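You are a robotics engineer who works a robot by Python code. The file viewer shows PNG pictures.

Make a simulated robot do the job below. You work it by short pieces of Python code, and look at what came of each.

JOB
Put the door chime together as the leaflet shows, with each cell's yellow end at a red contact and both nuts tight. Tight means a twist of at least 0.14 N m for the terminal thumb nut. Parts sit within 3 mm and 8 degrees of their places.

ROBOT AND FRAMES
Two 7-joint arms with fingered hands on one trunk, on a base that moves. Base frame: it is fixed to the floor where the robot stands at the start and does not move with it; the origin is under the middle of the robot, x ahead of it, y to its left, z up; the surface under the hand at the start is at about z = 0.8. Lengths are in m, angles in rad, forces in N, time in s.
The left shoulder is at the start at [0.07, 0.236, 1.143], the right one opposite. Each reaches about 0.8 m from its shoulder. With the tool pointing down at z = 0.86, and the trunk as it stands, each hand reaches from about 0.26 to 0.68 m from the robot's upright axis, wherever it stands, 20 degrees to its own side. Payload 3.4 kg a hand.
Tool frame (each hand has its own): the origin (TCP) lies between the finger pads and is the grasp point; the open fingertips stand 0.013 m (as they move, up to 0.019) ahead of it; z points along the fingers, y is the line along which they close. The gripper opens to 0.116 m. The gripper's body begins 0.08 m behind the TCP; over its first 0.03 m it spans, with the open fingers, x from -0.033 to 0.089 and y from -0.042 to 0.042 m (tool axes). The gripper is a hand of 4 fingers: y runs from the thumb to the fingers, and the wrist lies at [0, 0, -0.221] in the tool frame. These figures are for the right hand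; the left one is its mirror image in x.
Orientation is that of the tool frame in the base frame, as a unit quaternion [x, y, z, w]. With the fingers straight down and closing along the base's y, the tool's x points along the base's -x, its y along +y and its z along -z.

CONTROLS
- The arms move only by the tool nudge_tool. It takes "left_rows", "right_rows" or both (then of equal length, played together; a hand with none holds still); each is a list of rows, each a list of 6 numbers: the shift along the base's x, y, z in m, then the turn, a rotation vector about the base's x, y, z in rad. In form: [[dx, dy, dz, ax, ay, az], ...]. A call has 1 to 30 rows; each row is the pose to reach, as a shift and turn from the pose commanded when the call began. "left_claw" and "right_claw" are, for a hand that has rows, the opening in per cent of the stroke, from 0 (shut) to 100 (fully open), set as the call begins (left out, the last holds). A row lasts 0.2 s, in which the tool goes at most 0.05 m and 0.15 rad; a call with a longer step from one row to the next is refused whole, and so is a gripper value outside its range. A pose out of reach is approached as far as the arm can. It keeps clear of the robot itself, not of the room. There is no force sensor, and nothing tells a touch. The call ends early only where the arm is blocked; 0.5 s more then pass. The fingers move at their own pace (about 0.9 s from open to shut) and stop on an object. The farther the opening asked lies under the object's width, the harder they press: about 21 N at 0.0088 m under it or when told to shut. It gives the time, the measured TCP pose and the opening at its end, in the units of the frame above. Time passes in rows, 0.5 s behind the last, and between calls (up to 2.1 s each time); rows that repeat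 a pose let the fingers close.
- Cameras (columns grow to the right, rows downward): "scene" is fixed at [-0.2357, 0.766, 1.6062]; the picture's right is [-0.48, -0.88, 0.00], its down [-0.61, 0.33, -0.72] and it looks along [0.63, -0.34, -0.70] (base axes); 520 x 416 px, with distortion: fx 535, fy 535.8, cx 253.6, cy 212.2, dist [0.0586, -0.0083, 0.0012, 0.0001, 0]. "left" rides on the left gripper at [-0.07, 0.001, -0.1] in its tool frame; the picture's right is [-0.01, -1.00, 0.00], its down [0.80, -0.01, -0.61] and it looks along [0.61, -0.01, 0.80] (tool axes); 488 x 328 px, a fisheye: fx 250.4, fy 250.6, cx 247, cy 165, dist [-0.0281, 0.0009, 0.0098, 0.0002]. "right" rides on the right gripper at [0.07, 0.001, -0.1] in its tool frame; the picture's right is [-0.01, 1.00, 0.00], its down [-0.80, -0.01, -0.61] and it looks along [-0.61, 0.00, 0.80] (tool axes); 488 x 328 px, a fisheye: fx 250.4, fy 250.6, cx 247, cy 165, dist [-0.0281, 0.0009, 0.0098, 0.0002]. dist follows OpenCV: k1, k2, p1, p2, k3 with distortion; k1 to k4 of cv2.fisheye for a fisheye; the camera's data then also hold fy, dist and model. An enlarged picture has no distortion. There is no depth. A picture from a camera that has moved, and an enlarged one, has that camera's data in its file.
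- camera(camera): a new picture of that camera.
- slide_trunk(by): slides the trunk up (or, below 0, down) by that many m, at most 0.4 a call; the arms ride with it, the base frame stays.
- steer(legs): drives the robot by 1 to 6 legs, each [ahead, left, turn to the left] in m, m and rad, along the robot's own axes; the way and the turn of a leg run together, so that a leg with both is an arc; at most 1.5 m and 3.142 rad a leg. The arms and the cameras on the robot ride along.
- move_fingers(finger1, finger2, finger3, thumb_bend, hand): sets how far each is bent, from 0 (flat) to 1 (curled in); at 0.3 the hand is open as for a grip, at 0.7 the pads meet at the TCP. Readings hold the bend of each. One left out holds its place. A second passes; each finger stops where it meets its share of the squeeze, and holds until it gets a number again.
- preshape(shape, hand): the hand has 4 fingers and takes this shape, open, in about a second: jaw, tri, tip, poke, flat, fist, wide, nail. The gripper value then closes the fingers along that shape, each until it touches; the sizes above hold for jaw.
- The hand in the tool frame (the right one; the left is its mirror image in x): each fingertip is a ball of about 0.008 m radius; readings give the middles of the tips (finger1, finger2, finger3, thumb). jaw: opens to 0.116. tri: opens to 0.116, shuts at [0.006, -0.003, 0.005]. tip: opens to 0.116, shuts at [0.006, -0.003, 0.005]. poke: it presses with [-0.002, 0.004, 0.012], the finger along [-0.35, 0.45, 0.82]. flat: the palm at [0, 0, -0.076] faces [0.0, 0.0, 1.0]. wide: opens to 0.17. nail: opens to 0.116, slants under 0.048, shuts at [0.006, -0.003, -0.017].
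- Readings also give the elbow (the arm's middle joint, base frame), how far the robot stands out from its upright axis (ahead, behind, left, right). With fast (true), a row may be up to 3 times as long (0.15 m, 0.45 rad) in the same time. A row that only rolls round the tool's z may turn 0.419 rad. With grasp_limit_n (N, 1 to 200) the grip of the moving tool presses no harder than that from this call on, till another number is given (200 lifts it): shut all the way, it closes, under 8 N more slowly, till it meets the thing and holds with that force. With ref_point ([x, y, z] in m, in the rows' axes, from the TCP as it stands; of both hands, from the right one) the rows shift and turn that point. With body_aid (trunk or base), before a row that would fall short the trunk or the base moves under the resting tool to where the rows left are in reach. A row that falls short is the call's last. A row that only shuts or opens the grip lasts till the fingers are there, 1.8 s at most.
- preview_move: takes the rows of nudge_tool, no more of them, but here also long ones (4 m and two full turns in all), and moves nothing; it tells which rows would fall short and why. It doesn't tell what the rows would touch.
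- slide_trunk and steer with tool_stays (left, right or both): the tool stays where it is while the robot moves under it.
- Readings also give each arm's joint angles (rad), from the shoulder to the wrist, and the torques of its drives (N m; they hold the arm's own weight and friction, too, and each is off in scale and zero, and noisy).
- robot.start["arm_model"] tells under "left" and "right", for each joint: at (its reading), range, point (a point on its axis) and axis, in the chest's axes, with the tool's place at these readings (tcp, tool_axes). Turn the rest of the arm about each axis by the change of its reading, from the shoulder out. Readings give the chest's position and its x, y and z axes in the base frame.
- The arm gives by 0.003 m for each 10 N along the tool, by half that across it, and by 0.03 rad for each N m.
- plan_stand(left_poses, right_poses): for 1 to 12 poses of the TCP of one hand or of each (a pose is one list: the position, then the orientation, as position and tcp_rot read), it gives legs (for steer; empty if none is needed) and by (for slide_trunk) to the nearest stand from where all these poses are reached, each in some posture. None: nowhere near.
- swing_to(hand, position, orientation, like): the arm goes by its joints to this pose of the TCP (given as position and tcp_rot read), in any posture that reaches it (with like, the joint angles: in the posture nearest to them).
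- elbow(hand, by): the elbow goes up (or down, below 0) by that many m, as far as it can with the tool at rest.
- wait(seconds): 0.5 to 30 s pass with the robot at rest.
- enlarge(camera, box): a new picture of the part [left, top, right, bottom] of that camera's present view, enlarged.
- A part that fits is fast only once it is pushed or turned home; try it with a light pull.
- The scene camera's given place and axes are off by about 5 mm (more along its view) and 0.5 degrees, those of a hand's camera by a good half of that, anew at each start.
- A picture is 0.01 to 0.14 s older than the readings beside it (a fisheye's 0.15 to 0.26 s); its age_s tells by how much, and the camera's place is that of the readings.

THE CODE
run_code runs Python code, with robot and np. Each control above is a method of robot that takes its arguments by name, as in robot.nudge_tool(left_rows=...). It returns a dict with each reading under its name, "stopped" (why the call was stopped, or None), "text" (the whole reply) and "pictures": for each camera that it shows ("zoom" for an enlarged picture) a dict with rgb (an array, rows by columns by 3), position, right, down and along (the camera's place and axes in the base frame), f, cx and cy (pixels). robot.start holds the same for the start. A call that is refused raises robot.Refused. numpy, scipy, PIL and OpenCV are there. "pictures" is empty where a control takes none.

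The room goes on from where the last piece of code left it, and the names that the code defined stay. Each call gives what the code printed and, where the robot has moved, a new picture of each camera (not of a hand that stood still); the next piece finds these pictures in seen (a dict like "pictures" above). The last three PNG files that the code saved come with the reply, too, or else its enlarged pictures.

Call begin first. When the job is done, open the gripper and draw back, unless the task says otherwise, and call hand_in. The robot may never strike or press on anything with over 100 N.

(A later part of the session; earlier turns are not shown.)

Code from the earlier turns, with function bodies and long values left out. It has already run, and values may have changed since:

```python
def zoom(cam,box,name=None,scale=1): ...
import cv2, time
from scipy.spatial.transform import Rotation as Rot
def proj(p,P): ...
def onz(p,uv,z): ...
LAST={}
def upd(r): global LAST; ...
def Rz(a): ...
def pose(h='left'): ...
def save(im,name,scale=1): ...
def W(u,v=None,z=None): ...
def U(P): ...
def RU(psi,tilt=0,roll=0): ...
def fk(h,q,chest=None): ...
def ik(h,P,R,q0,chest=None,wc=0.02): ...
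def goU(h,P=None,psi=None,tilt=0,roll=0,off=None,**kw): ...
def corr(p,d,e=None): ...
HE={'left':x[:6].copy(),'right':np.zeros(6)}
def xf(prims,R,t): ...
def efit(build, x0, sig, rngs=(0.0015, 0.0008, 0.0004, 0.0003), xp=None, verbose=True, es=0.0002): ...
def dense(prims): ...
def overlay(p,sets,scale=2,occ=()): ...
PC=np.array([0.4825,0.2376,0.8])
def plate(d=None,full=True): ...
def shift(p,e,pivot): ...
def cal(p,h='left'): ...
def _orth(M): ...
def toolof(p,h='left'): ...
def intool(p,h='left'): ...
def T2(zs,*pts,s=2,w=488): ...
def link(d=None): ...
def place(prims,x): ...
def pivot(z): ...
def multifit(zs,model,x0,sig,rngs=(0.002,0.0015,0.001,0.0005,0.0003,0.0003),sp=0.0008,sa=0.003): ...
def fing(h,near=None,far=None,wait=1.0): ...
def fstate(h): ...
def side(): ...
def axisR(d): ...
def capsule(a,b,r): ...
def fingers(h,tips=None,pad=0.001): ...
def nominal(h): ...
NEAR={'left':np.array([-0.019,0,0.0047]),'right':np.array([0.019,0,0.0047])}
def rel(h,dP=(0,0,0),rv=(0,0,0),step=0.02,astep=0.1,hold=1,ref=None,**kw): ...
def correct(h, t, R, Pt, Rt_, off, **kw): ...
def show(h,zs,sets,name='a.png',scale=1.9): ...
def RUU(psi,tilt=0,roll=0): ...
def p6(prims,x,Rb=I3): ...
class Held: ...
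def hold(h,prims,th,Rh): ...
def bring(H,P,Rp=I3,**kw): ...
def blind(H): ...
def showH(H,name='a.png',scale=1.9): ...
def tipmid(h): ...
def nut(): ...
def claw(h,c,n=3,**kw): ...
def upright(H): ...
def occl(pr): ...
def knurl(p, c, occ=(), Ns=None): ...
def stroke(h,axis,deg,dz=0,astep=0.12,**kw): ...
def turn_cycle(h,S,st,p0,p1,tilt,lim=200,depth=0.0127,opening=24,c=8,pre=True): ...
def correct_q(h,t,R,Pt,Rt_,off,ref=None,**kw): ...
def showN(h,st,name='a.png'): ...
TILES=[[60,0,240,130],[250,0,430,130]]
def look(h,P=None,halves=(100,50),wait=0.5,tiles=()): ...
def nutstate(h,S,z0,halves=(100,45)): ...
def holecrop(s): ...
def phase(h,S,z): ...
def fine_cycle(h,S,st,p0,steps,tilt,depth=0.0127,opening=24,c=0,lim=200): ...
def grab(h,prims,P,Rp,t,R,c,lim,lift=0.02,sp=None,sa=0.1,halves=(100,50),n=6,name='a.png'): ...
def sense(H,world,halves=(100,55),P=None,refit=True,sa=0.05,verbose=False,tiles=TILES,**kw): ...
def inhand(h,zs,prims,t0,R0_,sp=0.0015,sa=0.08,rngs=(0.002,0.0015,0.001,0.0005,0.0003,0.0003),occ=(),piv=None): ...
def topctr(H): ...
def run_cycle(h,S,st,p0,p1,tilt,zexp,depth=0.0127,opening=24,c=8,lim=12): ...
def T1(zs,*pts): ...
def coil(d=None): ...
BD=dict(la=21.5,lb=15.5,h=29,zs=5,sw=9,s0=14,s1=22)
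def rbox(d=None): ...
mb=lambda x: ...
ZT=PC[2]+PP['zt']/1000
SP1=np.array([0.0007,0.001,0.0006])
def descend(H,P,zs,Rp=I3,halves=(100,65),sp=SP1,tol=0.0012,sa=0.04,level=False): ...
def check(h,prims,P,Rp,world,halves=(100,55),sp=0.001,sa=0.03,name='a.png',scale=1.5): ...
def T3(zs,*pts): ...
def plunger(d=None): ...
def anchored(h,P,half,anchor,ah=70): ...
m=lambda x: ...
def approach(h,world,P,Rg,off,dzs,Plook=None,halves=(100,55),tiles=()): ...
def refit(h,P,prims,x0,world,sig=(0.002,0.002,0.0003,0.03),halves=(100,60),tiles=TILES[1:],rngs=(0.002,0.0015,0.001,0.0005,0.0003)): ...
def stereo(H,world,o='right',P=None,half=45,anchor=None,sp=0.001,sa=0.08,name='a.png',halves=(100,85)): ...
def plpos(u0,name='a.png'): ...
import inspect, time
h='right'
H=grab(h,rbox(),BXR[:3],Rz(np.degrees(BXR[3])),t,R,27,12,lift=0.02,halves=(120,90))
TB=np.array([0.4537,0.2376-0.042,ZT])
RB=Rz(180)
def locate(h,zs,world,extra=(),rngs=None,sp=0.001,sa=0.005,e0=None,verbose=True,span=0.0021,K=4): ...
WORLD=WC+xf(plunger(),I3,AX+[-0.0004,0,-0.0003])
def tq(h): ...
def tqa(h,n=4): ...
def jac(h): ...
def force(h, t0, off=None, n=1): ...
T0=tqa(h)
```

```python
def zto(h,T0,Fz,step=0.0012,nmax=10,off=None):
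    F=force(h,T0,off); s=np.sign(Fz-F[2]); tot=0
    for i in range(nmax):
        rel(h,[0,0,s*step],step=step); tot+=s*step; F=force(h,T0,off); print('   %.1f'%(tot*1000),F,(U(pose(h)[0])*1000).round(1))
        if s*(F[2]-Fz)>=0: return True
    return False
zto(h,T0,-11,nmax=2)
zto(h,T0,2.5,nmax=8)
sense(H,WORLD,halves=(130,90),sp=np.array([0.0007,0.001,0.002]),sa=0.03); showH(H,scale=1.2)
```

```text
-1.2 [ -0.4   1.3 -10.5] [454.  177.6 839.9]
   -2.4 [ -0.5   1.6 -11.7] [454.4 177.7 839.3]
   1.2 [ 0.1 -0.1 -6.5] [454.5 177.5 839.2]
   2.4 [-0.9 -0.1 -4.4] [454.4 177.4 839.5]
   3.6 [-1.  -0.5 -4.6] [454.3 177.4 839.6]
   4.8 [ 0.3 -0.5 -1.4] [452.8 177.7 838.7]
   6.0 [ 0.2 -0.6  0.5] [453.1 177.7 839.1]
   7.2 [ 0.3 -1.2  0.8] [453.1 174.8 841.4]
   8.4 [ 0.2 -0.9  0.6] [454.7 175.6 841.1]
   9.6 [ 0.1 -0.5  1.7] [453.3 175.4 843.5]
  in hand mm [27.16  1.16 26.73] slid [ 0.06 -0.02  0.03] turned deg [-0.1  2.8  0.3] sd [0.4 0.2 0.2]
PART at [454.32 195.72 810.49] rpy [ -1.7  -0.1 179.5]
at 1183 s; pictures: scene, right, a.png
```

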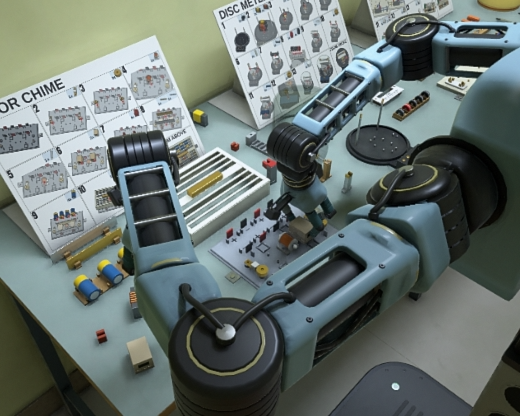

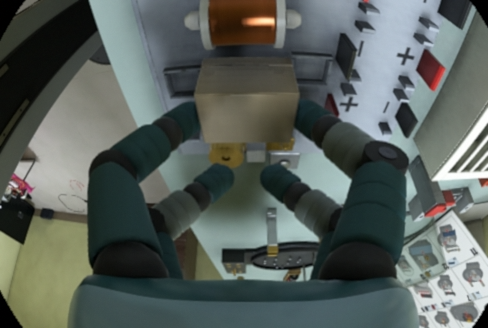

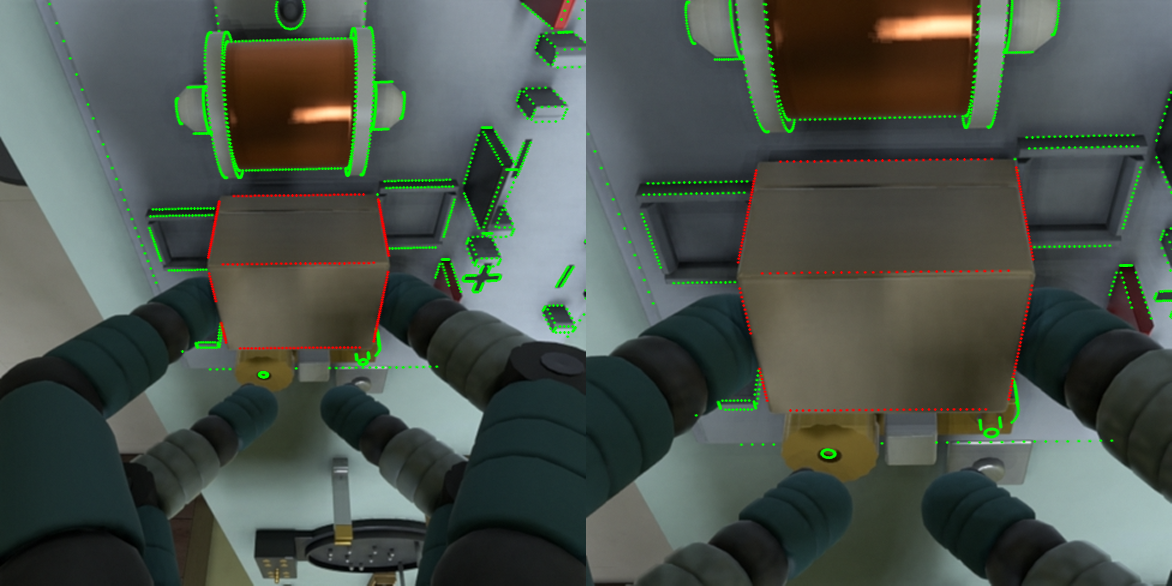

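```python
def quick(H,world,halves=(130,90),sp=np.array([0.0007,0.001,0.002]),sa=0.03):
    h=H.h; zs=look(h,None,halves,tiles=TILES,wait=0)
    import io,contextlib
    with contextlib.redirect_stdout(io.StringIO()):
        H.th,H.Rh=inhand(h,zs[2:],H.prims,H.th,H.Rh,sa=sa,sp=sp)
        zs,t,R=locate(h,zs,world,extra=xf(H.prims,H.Rh,H.th),verbose=False,sa=0.007,K=2)
    H.zs,H.t,H.R=zs[2:],t,R; H.P=t+R@H.th; H.Rp=R@H.Rh; H.world=world
    return (H.P*1000).round(2),Rot.from_matrix(H.Rp).as_euler('xyz',degrees=True).round(1),round((t+R@NEAR[h])[2]*1000,2)
t0=time.time(); tot=0
for dz in (-0.002,-0.001,-0.001,-0.001,-0.001,-0.001,-0.0015,-0.0015):
    rel(h,[0,0,dz],step=0.001); tot+=dz; F=force(h,T0,n=3); print('%.1f'%(tot*1000),F,*quick(H,WORLD))
print(time.time()-t0); showH(H,scale=1.2)
```

```text
-2.0 [ 0.4 -0.5 -0.8] [454.29 195.69 808.73] [ -1.1  -0.5 179.3] 832.33
-3.0 [-0.2 -0.5 -0.3] [453.93 195.38 807.43] [ -0.4  -0.5 179.6] 830.55
-4.0 [ 0.1 -0.5 -0.9] [454.1  195.24 806.97] [  0.6  -0.3 179.6] 830.12
-5.0 [-0.   0.  -1.8] [454.07 195.31 806.89] [  0.8  -0.1 179.6] 829.82
-6.0 [ 0.1  0.7 -3.5] [454.21 195.46 806.81] [  1.1   0.  179.4] 829.48
-7.0 [-0.3  0.2 -5.9] [454.18 195.43 806.78] [  1.1   0.  179.4] 828.96
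-8.5 [ 0.5 -0.5 -8.4] [454.16 195.44 806.82] [  1.   -0.  179.4] 828.63
-10.0 [  0.6  -0.5 -10.2] [454.21 195.48 806.86] [  0.9   0.  179.4] 828.19
137.90525150299072
at 1202 s; pictures: scene, right, a.png
```

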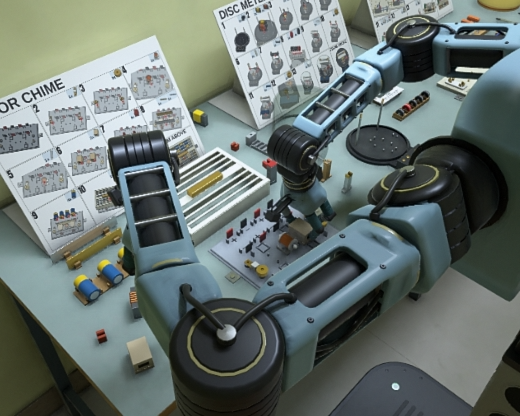

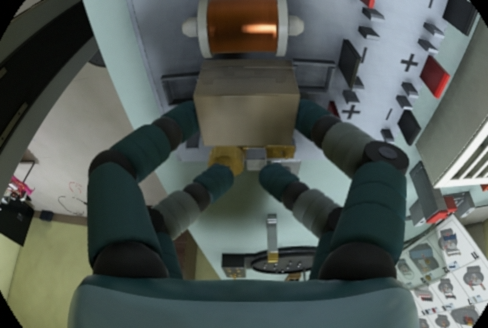

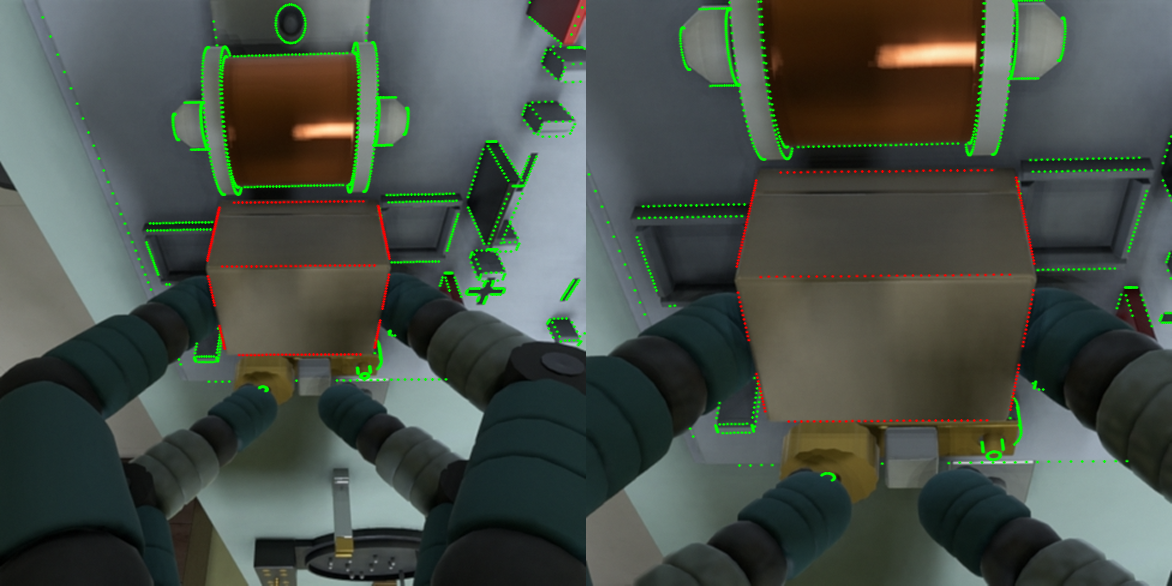

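```python
rel(h,[0,0,0.004],step=0.002); claw(h,52,4); rel(h,[0,0,0.03],step=0.01)
x=check(h,rbox(),TB,RB,WORLD,halves=(110,70),name='b.png')
rel(h,[0,0,0.06],step=0.02)
goU(h,[0.44,0.12,0.95],180,0,step=0.025); goU(h,[0.44,0.03,0.96],90,-20,step=0.025); goU(h,[0.42,0.09,0.90],90,-35)
zs=anchored(h,TB+[0,0,0.01],38,PC,85); z=zs[0]
save(np.hstack([overlay(z,[],1.7),overlay(z,[(WORLD,(0,255,0)),(xf(rbox(),RB,TB),(255,0,0))],1.7)]),'a.png')
```

```text
efit n 104 med mm 0.071
CHECK offset mm [ 0.36 -0.11  1.1 ] deg [-0.9  0.3 -0.6] sd [0.12 0.14 0.17]
  cam shift mm [-0.1 -1.1 -0.9] deg [ 0.25 -0.02  0.08] sd [0.08 0.1  0.12] score/pt 5.08 n 1157
at 1216 s; pictures: scene, right, b.png, a.png
```

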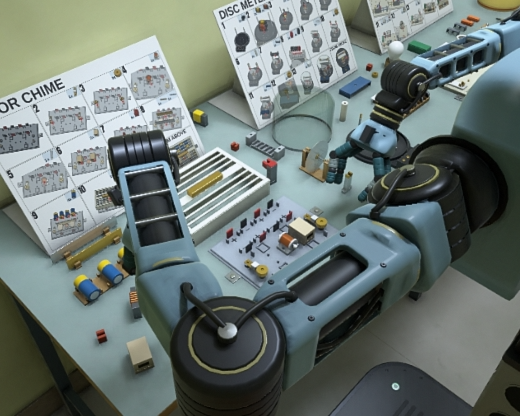

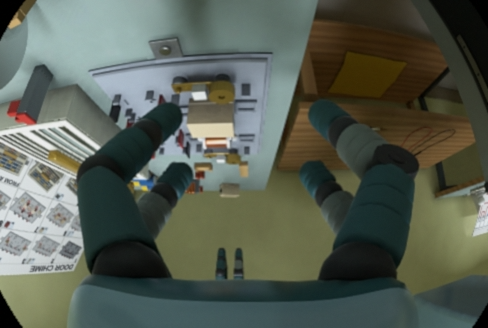

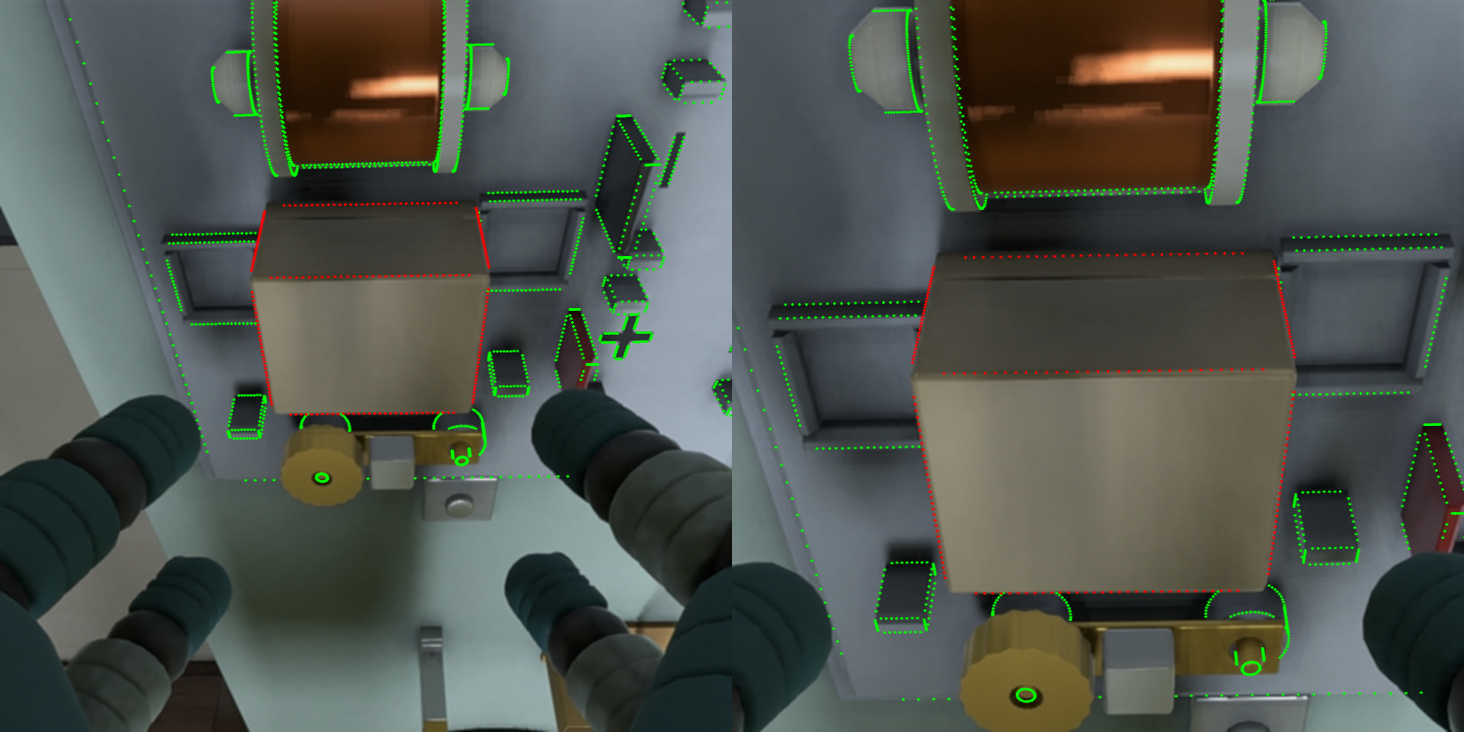

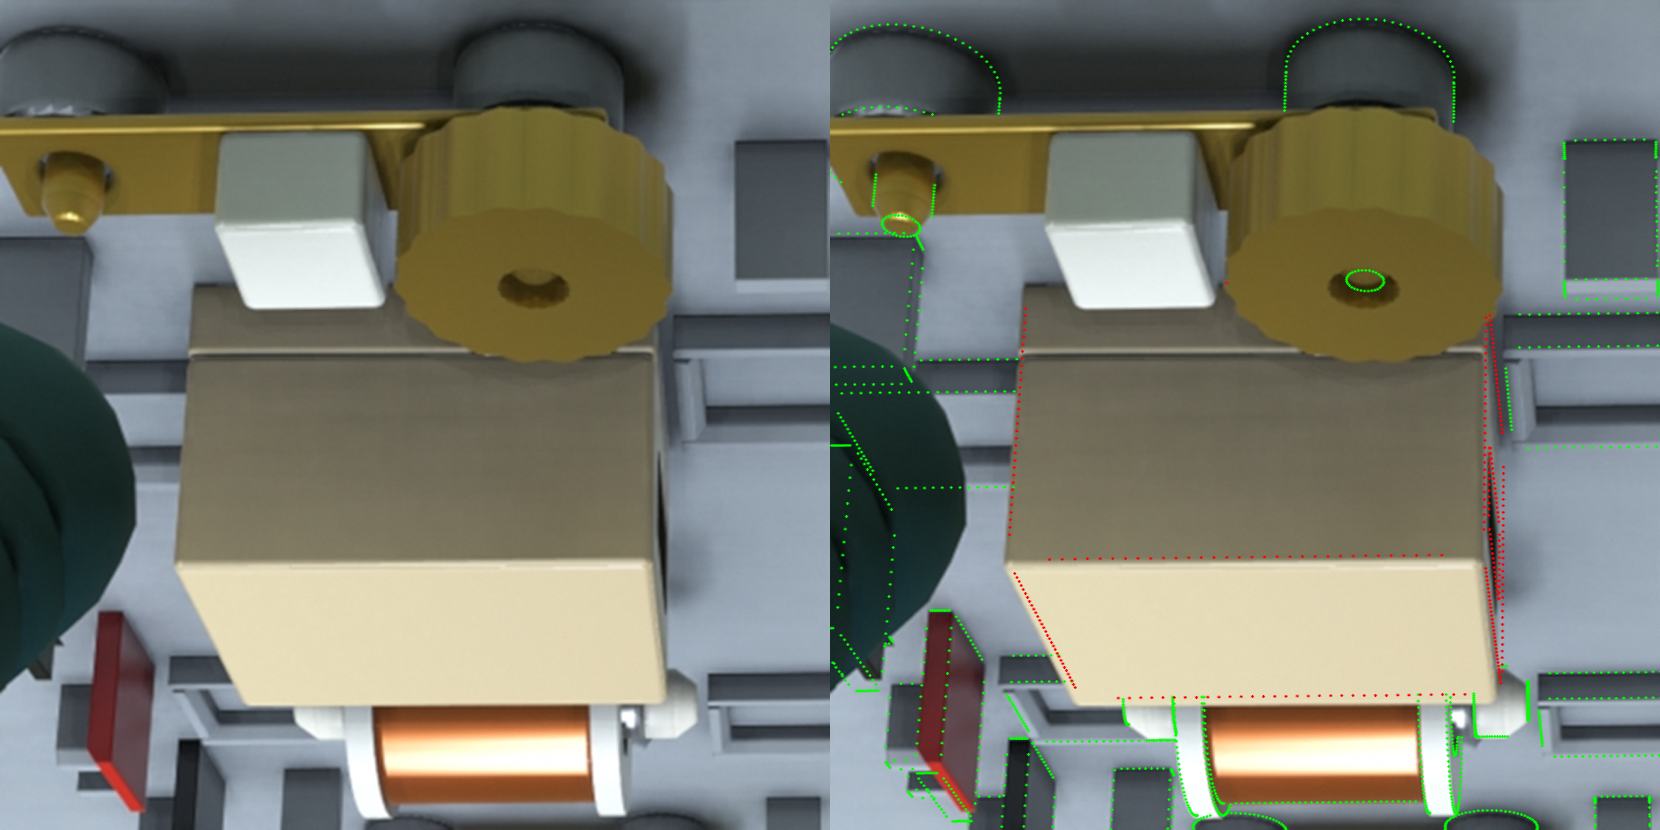

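```python
rel('right',[0,-0.015,0.003]); upd(robot.wait(seconds=0.5))
bR=corr(nominal('right'),HE['right']); uv=proj(bR,W(TB+[0,0,0.014])); BOXV=[uv[0]-36,uv[1]-36,uv[0]+36,uv[1]+36]
def side(n=3): return np.mean([zoom('right',BOXV)['rgb'].astype(float) for i in range(n)],0)
h='left'; claw(h,0,3,grasp_limit_n=20)
goU(h,[0.44,0.36,0.96],0,8,step=0.025); Pt=TB+[0,0,0.0295+0.009]
goU(h,Pt+[0,0,0.07],0,8,off=NEAR[h],step=0.025); goU(h,Pt+[0,0,0.02],0,8,off=NEAR[h],step=0.012)
WB=WORLD+xf(rbox(),RB,TB+[0.0003,0,0.0006])
zs,t,R=approach(h,WB,Pt,RUU(0,8),NEAR[h],[0.004,None],halves=(120,),tiles=TILES[:1])
T0=tqa(h); A=side()
zto(h,T0,-20,step=0.002,nmax=9); B=side()
rel(h,[0,0,0.014],step=0.003); C=side()
save(np.hstack([A,B,C]).astype(np.uint8),'a.png',1.3)
def dshift(A,B,r):
    a=A[r[1]:r[3],r[0]:r[2]].mean(2).astype(np.float32); b=B[r[1]:r[3],r[0]:r[2]].mean(2).astype(np.float32)
    M=np.eye(2,3,dtype=np.float32); cv2.findTransformECC(a,b,M,cv2.MOTION_TRANSLATION,(3,100,1e-5),None,3); return M[:,2].round(2)
```

```text
go err mm [ 1.2  3.4 -1.9] deg [ 0.   0.  -0.2]
  cam shift mm [-0.8  0.3 -0.6] deg [-0.02 -0.17  0.11] sd [0.08 0.07 0.11] score/pt 6.97 n 1110
  move mm [  0.34   2.4  -17.41] deg [ 0.13  0.38 -0.52]
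AT [-0.46  1.12  4.44] [-0.  -0.1 -0.1]
   -2.0 [-0.2 -0.3 -1.3] [435.3 196.8 853.5]
   -4.0 [ 0.9 -0.2 -3.9] [435.7 196.8 854.6]
   -6.0 [ 0.6 -0.9 -7.8] [435.7 197.1 854.3]
   -8.0 [  0.2  -2.8 -14.7] [435.7 197.1 854.1]
   -10.0 [  0.7  -3.2 -19.3] [435.7 196.9 852.9]
   -12.0 [  1.7  -4.3 -25.6] [435.6 196.8 852.8]
at 1233 s; pictures: scene, right, left, a.png
```

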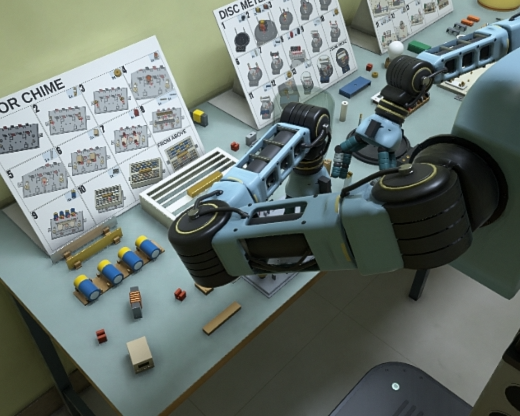

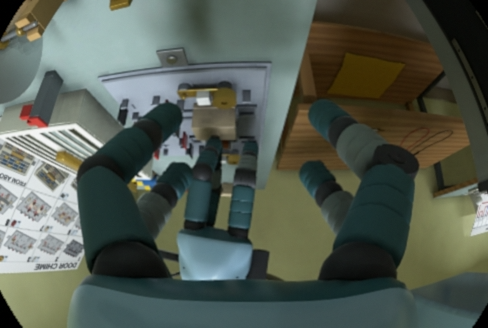

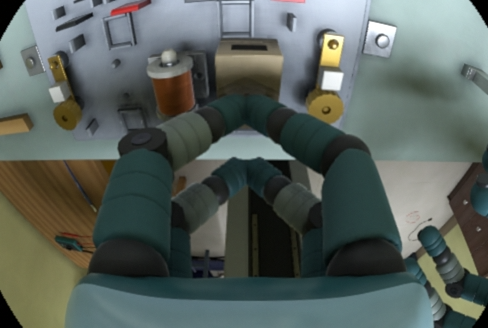

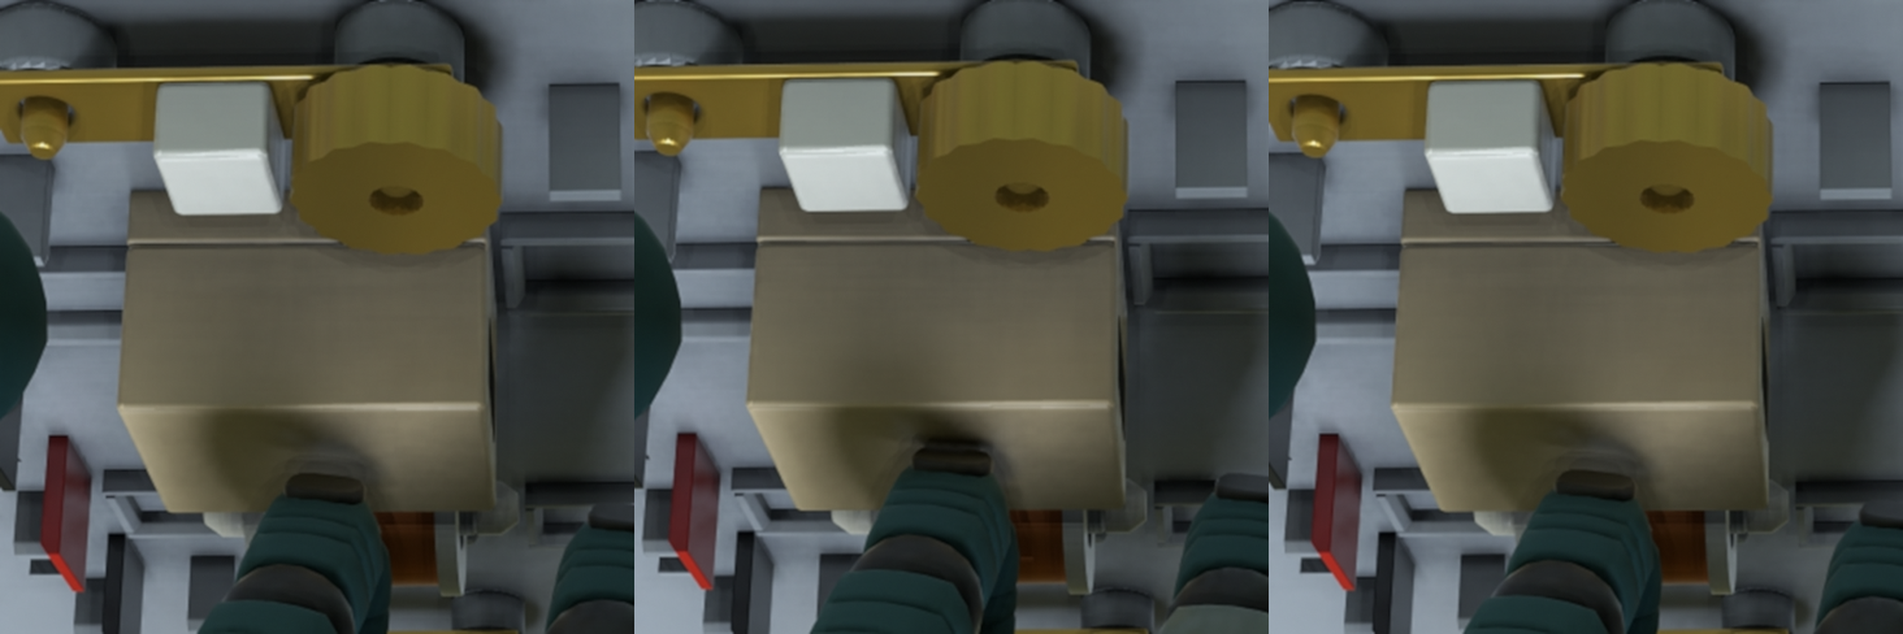

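```python
for X in (B,C): print(dshift(A,X,(80,270,150,340)),dshift(A,X,(100,40,250,150)))
BOXR=xf(rbox(),RB,TB+[0.0003,0,0.0006]); WORLD=WORLD+BOXR
rel('left',[0,0,0.07],step=0.02)
goU('right',[0.44,0,0.97],90,0); goU('right',[0.47,-0.12,0.98],180,0)
claw(h,55,1,grasp_limit_n=12)
goU(h,[0.44,0.40,0.95],-40,10,step=0.025); goU(h,[0.46,0.585,0.89],-100,15,off=NEAR[h],step=0.025); print(LAST['left_joint angles'])
zs=look(h,[0.46,0.59,0.815],(100,60)); save(np.hstack([z['rgb'] for z in zs]),'a.png',1.5)
```

```text
[-4.07 -2.2 ] [-6.81 -2.84]
[ 3.78 -1.32] [ 1.88 -1.29]
[1.037, 1.634, -1.299, 2.07, -1.922, 1.401, -2.81]
at 1248 s; pictures: scene, right, left, a.png
```

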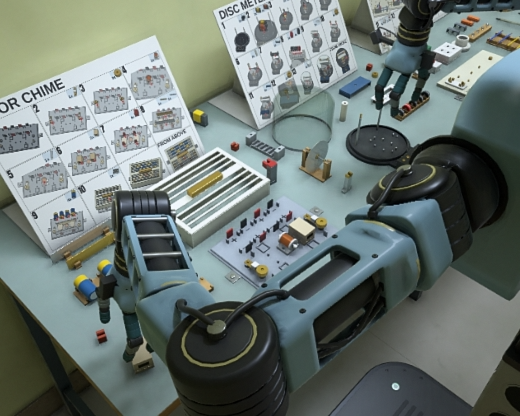

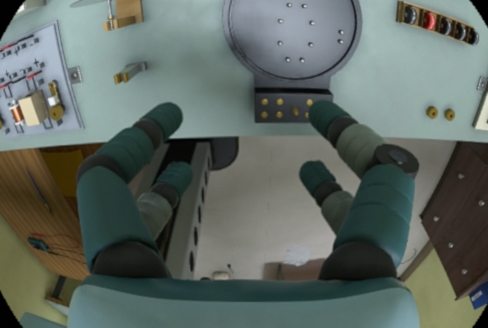

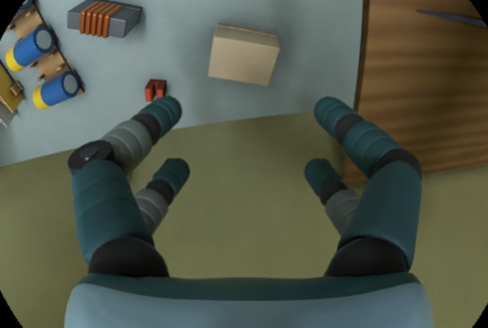

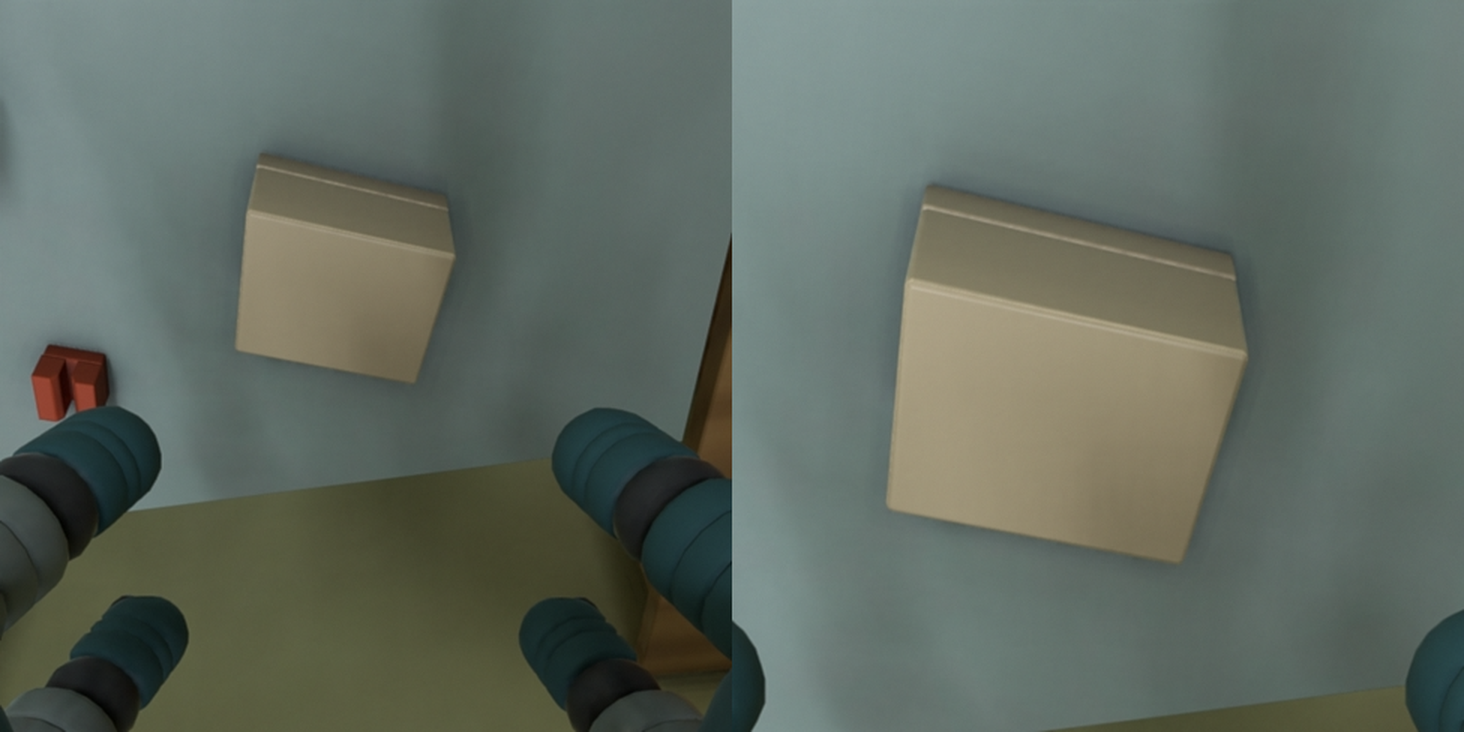

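```python
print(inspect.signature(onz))
z=zs[1]; pts=[onz(z,((x-732+0.5)/1.5-0.5,(y+0.5)/1.5-0.5),0.8293) for x,y in ((908,280),(1246,355),(1183,563),(887,508))]
print(np.round(pts,4)); print([round(np.linalg.norm(pts[i]-pts[(i+1)%4])*1000,1) for i in range(4)])
pb=[onz(z,((x-732+0.5)/1.5-0.5,(y+0.5)/1.5-0.5),0.8001) for x,y in ((929,184),(1233,253))]; print(np.round(pb,4),np.linalg.norm(pb[0]-pb[1]))
```

```text
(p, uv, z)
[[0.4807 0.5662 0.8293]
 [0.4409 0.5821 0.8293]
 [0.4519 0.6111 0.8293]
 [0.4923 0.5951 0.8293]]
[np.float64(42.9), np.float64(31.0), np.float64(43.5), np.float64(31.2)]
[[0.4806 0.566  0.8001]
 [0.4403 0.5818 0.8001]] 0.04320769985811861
at 1248 s; pictures: none, as the robot has not moved
```

```python
print([j['range'] for j in robot.start['arm_model']['left']['joints']] if 'joints' in robot.start['arm_model']['left'] else robot.start['arm_model']['left'])
BD['h']=29.3
BXL,sd=efit(lambda x:[(z,place(rbox(),x),()) for z in zs],[0.4665,0.5886,0.8001,np.radians(-21.7)],[0.002,0.002,0.0005,0.05],rngs=(0.002,0.001,0.0005,0.0003)); print(BXL,np.degrees(BXL[3]))
yaw=np.degrees(BXL[3]); Pg=np.array(BXL[:3])+[0,0,0.0252]; Rg=RUU(yaw+90,15)
q,e,mg,el=ik(h,W(Pg),RU(yaw+90,15),np.array([1.4,0.7,-1.7,2.0,-1.7,1.4,0])); print(q.round(2),e,mg)
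q,e,mg,el=ik(h,W(Pg),RU(yaw-90,15),np.array(LAST['left_joint angles'])); print(q.round(2),e,mg)
goU(h,Pg+[0,0,0.07],-20,10,off=NEAR[h]); goU(h,Pg+[0,0,0.05],yaw+90,15,off=NEAR[h]); print(LAST['left_joint angles'])
WB=place(rbox(),BXL)
zs,t,R=approach(h,WB,Pg,Rg,NEAR[h],[0.03,0.015,None],Plook=np.array(BXL[:3])+[0,0,0.015],halves=(110,75))
show(h,zs,[(WB,(255,0,0))],scale=1.3)
```

```text
{'at': [0.71558, 1.95006, -0.22462, 1.82788, -1.12923, 1.97728, -1.39993], 'range': [[-1.15192, 2.96706], [-0.40143, 2.56563], [-2.56563, 2.56563], [0.03491, 2.51327], [-2.86234, 2.86234], [-2.00713, 2.00713], [-3.00197, 3.00197]], 'point': [[0.0675, 0.1669, 0.0006], [0.0675, 0.2338, 0.0007], [0.0475, 0.3099, 0.0238], [0.0258, 0.49, 0.0914], [0.1132, 0.5011, 0.1414], [0.2997, 0.4686, 0.2236], [0.2999, 0.4687, 0.1686]], 'axis': [[0.0, -1.0, -0.002], [0.7532, -0.0013, 0.6578], [0.2435, -0.9284, -0.2808], [0.4279, 0.3626, -0.8279], [-0.9037, 0.1573, -0.3981], [0.1701, 0.9854, 0.0033], [-0.0035, -0.0028, 1.0]], 'slides': [False, False, False, False, False, False, False], 'tcp': [0.3005, 0.4692, 0.0022], 'tool_axes': [[-1.0, 0.0001, -0.0035], [0.0001, 1.0, 0.0028], [0.0035, 0.0028, -1.0]]}
efit n 111 med mm 0.079
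[ 0.4667  0.5888  0.7995 -0.3775] -21.62980205546722
[ 0.7   1.47 -1.09  1.57 -1.39  1.26 -0.37] 5.0162192929957056e-05 0.7450174980139759
[ 0.63  1.54 -1.11  2.   -2.09  1.19 -2.9 ] 0.00021613954550599564 0.09839832135125759
[0.922, 1.581, -1.201, 1.747, -1.356, 1.354, -0.269]
  cam shift mm [ 1.2 -1.2 -0.4] deg [-0.26 -0.05 -0.02] sd [0.27 0.24 0.2 ] score/pt 7.72 n 112
  move mm [ -1.85   1.9  -19.65] deg [0.1  0.12 0.19]
  move mm [ -0.89   0.12 -15.39] deg [ 0.07 -0.09 -0.3 ]
AT [-0.58 -0.34 14.59] [-0.2  0.2 -0.3]
at 1257 s; pictures: scene, left, a.png
```

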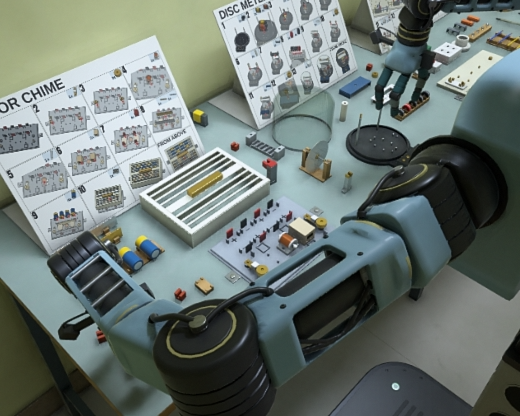

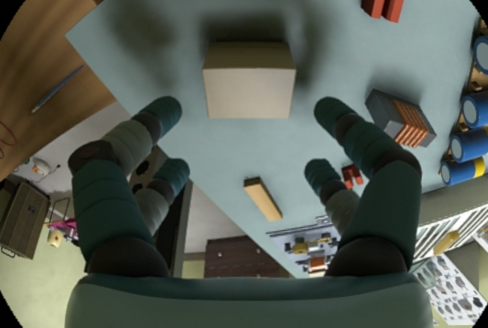

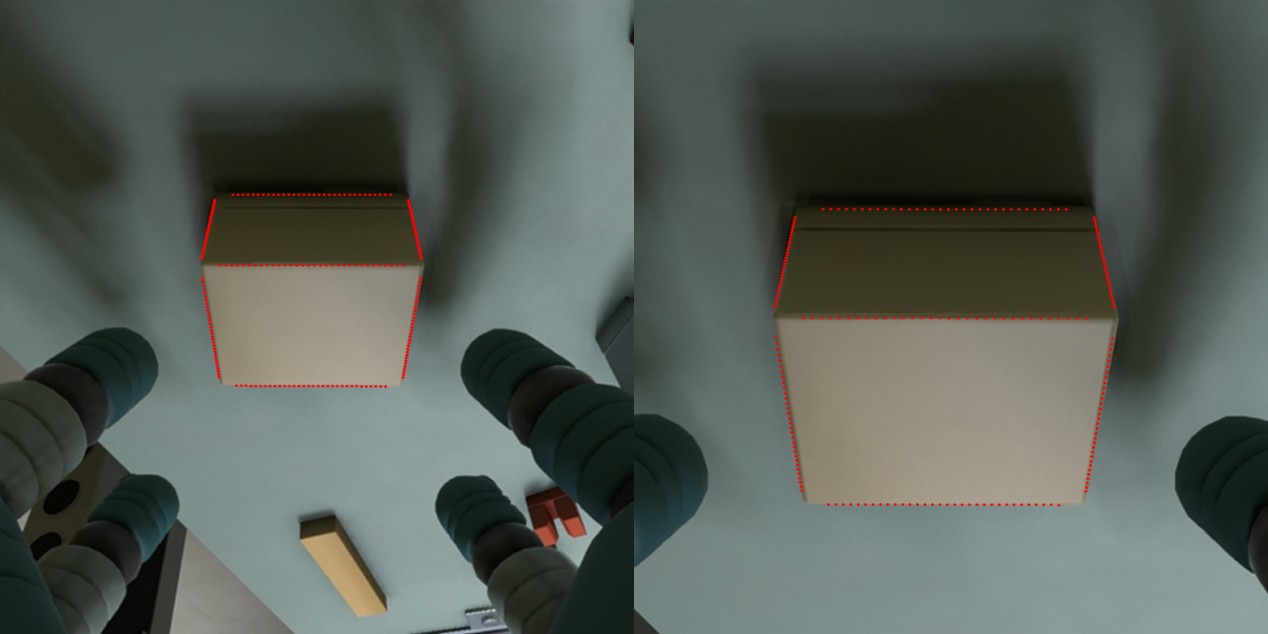

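```python
zs,t,R=approach(h,WB,Pg,Rg,NEAR[h],[0.006,0.0,None],Plook=np.array(BXL[:3])+[0,0,0.015],halves=(110,85))
if np.linalg.norm(t+R@NEAR[h]-Pg)>0.0012:
    zs,t,R=approach(h,WB,Pg,Rg,NEAR[h],[0.0,None],Plook=np.array(BXL[:3])+[0,0,0.015],halves=(110,85))
H=grab(h,rbox(),BXL[:3],Rz(yaw),t,R,27,12,lift=0.02,halves=(120,90),name='b.png')
assert LAST['left_bend'][0]<0.6
TB=np.array([0.4537,0.2376+0.042,ZT]); RB=Rz(180)
rel(h,[0,0,0.08],step=0.015)
goU(h,[0.44,0.45,0.94],-10,15,step=0.025); goU(h,TB+[0,0,0.11],-90,15,off=NEAR[h],step=0.025)
print(LAST['left_joint angles'])
blind(H); bring(H,TB+[0,0,0.04],RB,step=0.01)
sense(H,WORLD,halves=(130,90),sp=SP1,verbose=True); showH(H,scale=1.4)
```

```text
cam shift mm [ 2.2 -0.3 -0.4] deg [-0.27  0.01 -0.05] sd [0.14 0.13 0.16] score/pt 7.23 n 112
  move mm [ 0.42  0.36 -8.71] deg [ 0.23 -0.24  0.23]
  move mm [-0.15 -0.56 -6.04] deg [-0.14  0.08  0.27]
AT [-0.8  -0.69 -0.8 ] [ 0.4 -0.1  0.2]
  cam shift mm [ 1.3 -0.6 -1.4] deg [-0.18 -0.07 -0.13] sd [0.1  0.1  0.18] score/pt 7.11 n 112
  move mm [0.75 0.58 0.72] deg [-0.35  0.09 -0.13]
AT [ 0.32 -0.3  -0.19] [ 0.3 -0.2  0.1]
expect [-25.4954   0.4313  28.849 ]
w 0.0343 [0.56, 0.66, 0.66, 0.57] [[-19.1, 27.2, 4.8], [18.8, 14.6, 1.5], [19.1, -15.6, 1.7], [-19.0, -27.1, 5.5]]
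w 0.0345 [0.56, 0.66, 0.66, 0.57] [[-19.1, 27.2, 4.8], [18.8, 14.6, 1.5], [18.8, -15.9, 2.0], [-19.0, -27.1, 5.5]]
  in hand mm [-26.13   0.33  28.77] slid [-0.23  0.4   0.04] turned deg [ 0.5 -1.   0.2] sd [0.3 0.2 0.2]
rpy [  0.5699  -0.2076 -21.4037]
  go err mm [-1.3 -2.8  0.6] deg [-0.1  0.1  0.1]
[1.47, 0.749, -1.62, 2.173, -1.733, 1.77, -1.712]
  move mm [ -0.29   0.57 -44.86] deg [ 1.04 -0.57 -0.05]
  in hand mm [-26.32   0.28  28.62] slid [ 0.05 -0.42 -0.07] turned deg [-0.8 -0.6 -0.2] sd [0.3 0.2 0.2]
  cam shift mm [ 0.8  0.4 -0.5] deg [-0.21 -0.11  0.07] sd [0.04 0.07 0.07] score/pt 6.68 n 1145
PART at [452.31 279.2  846.21] rpy [  0.5   1.1 179.5]
at 1276 s; pictures: scene, left, b.png, a.png
```

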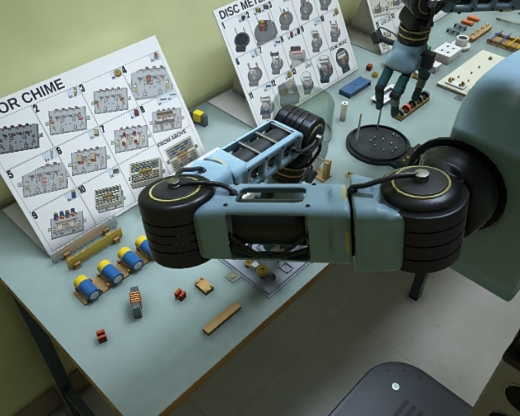

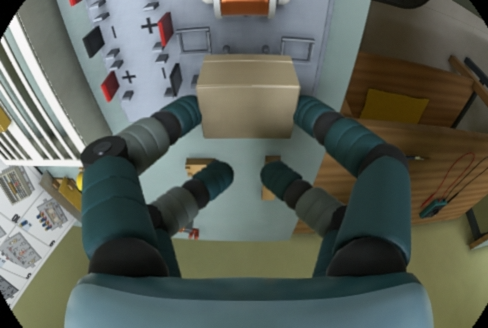

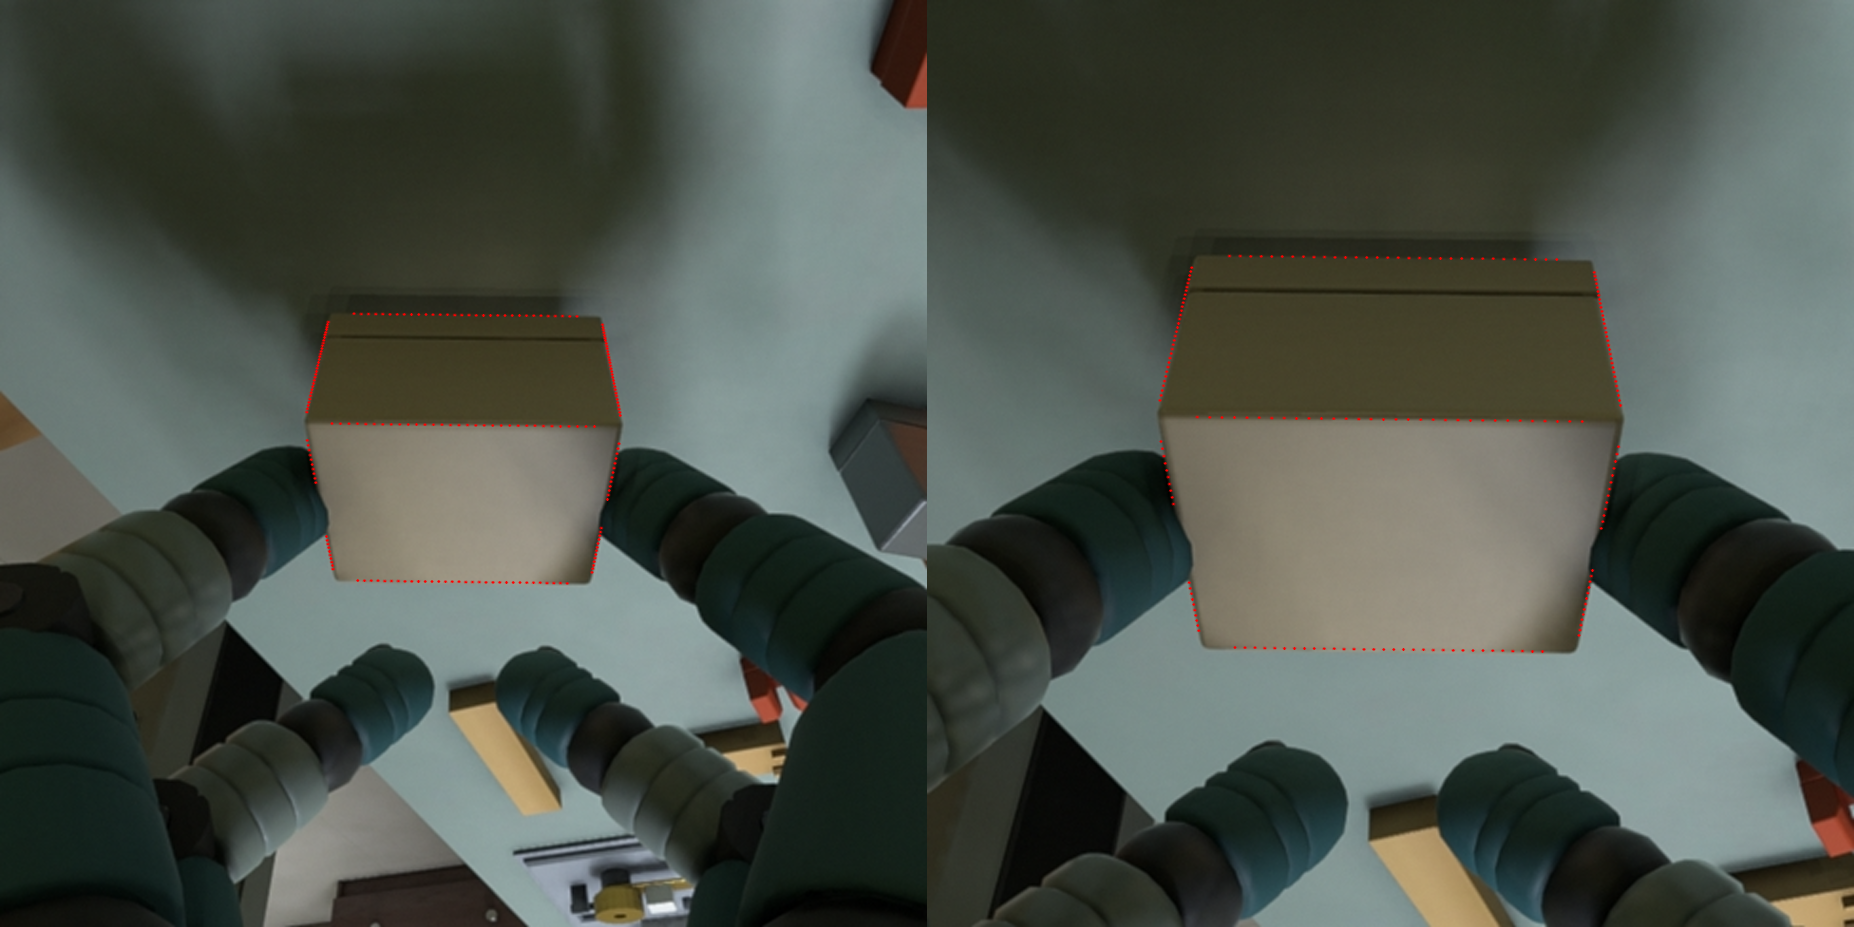

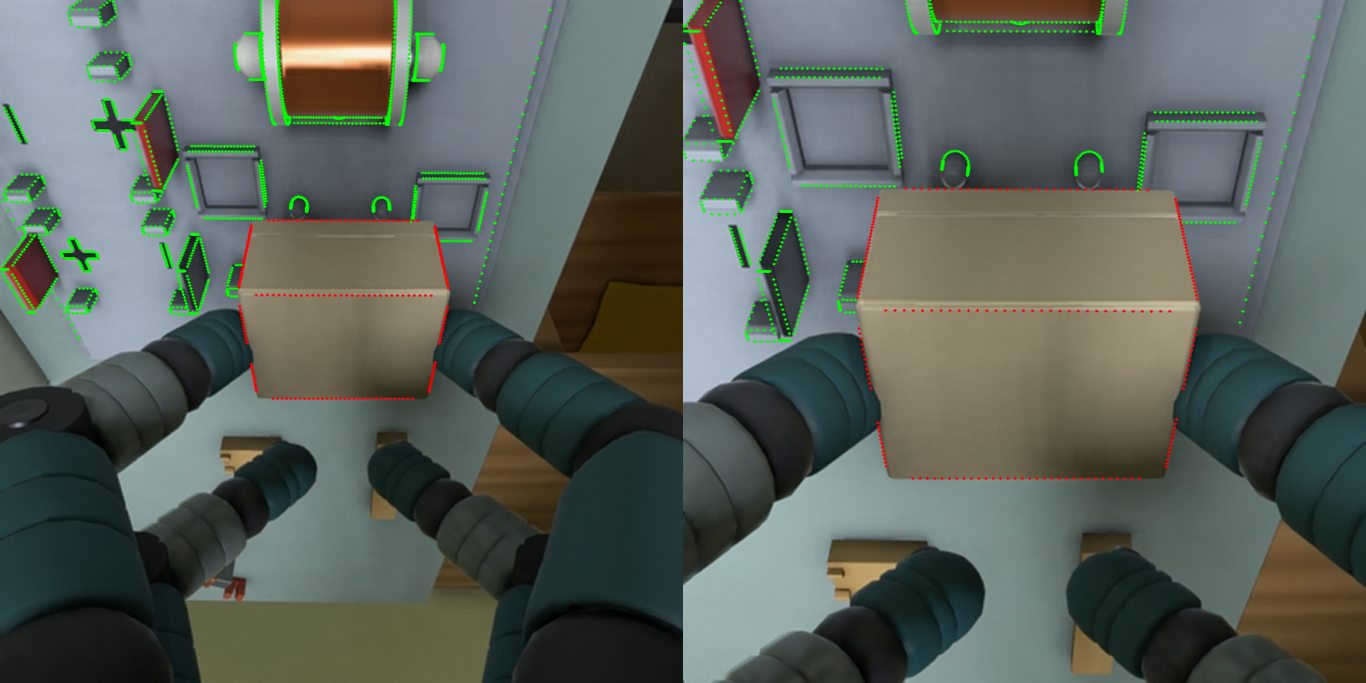

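```python
for dz in (0.018,0.010):
    bring(H,TB+[0,0,dz],RB,step=0.004); print(*quick(H,WORLD,sp=SP1))
T0=tqa(h)
for dz in (0.006,0.002):
    d=TB+[0,0,dz]-H.P; rel(h,d,step=0.002); F=force(h,T0); print(F,*quick(H,WORLD,sp=SP1))
    if F[2]<-3: break
showH(H,scale=1.3)
```

```text
move mm [  1.39   0.4  -21.91] deg [0.51 1.13 0.48]
[454.13 280.19 824.91] [  0.    0.3 179.8] 849.82
  move mm [-0.43 -0.59 -8.61] deg [0.04 0.26 0.22]
[453.2  279.7  817.05] [  0.3   0.4 179.7] 842.05
[ 0.4 -0.  -1.4] [454.41 279.3  812.39] [   0.3    0.3 -179.9] 837.31
[-0.5 -0.3 -1.2] [454.28 279.33 808.73] [  0.9   0.5 180. ] 833.59
at 1283 s; pictures: scene, left, a.png
```

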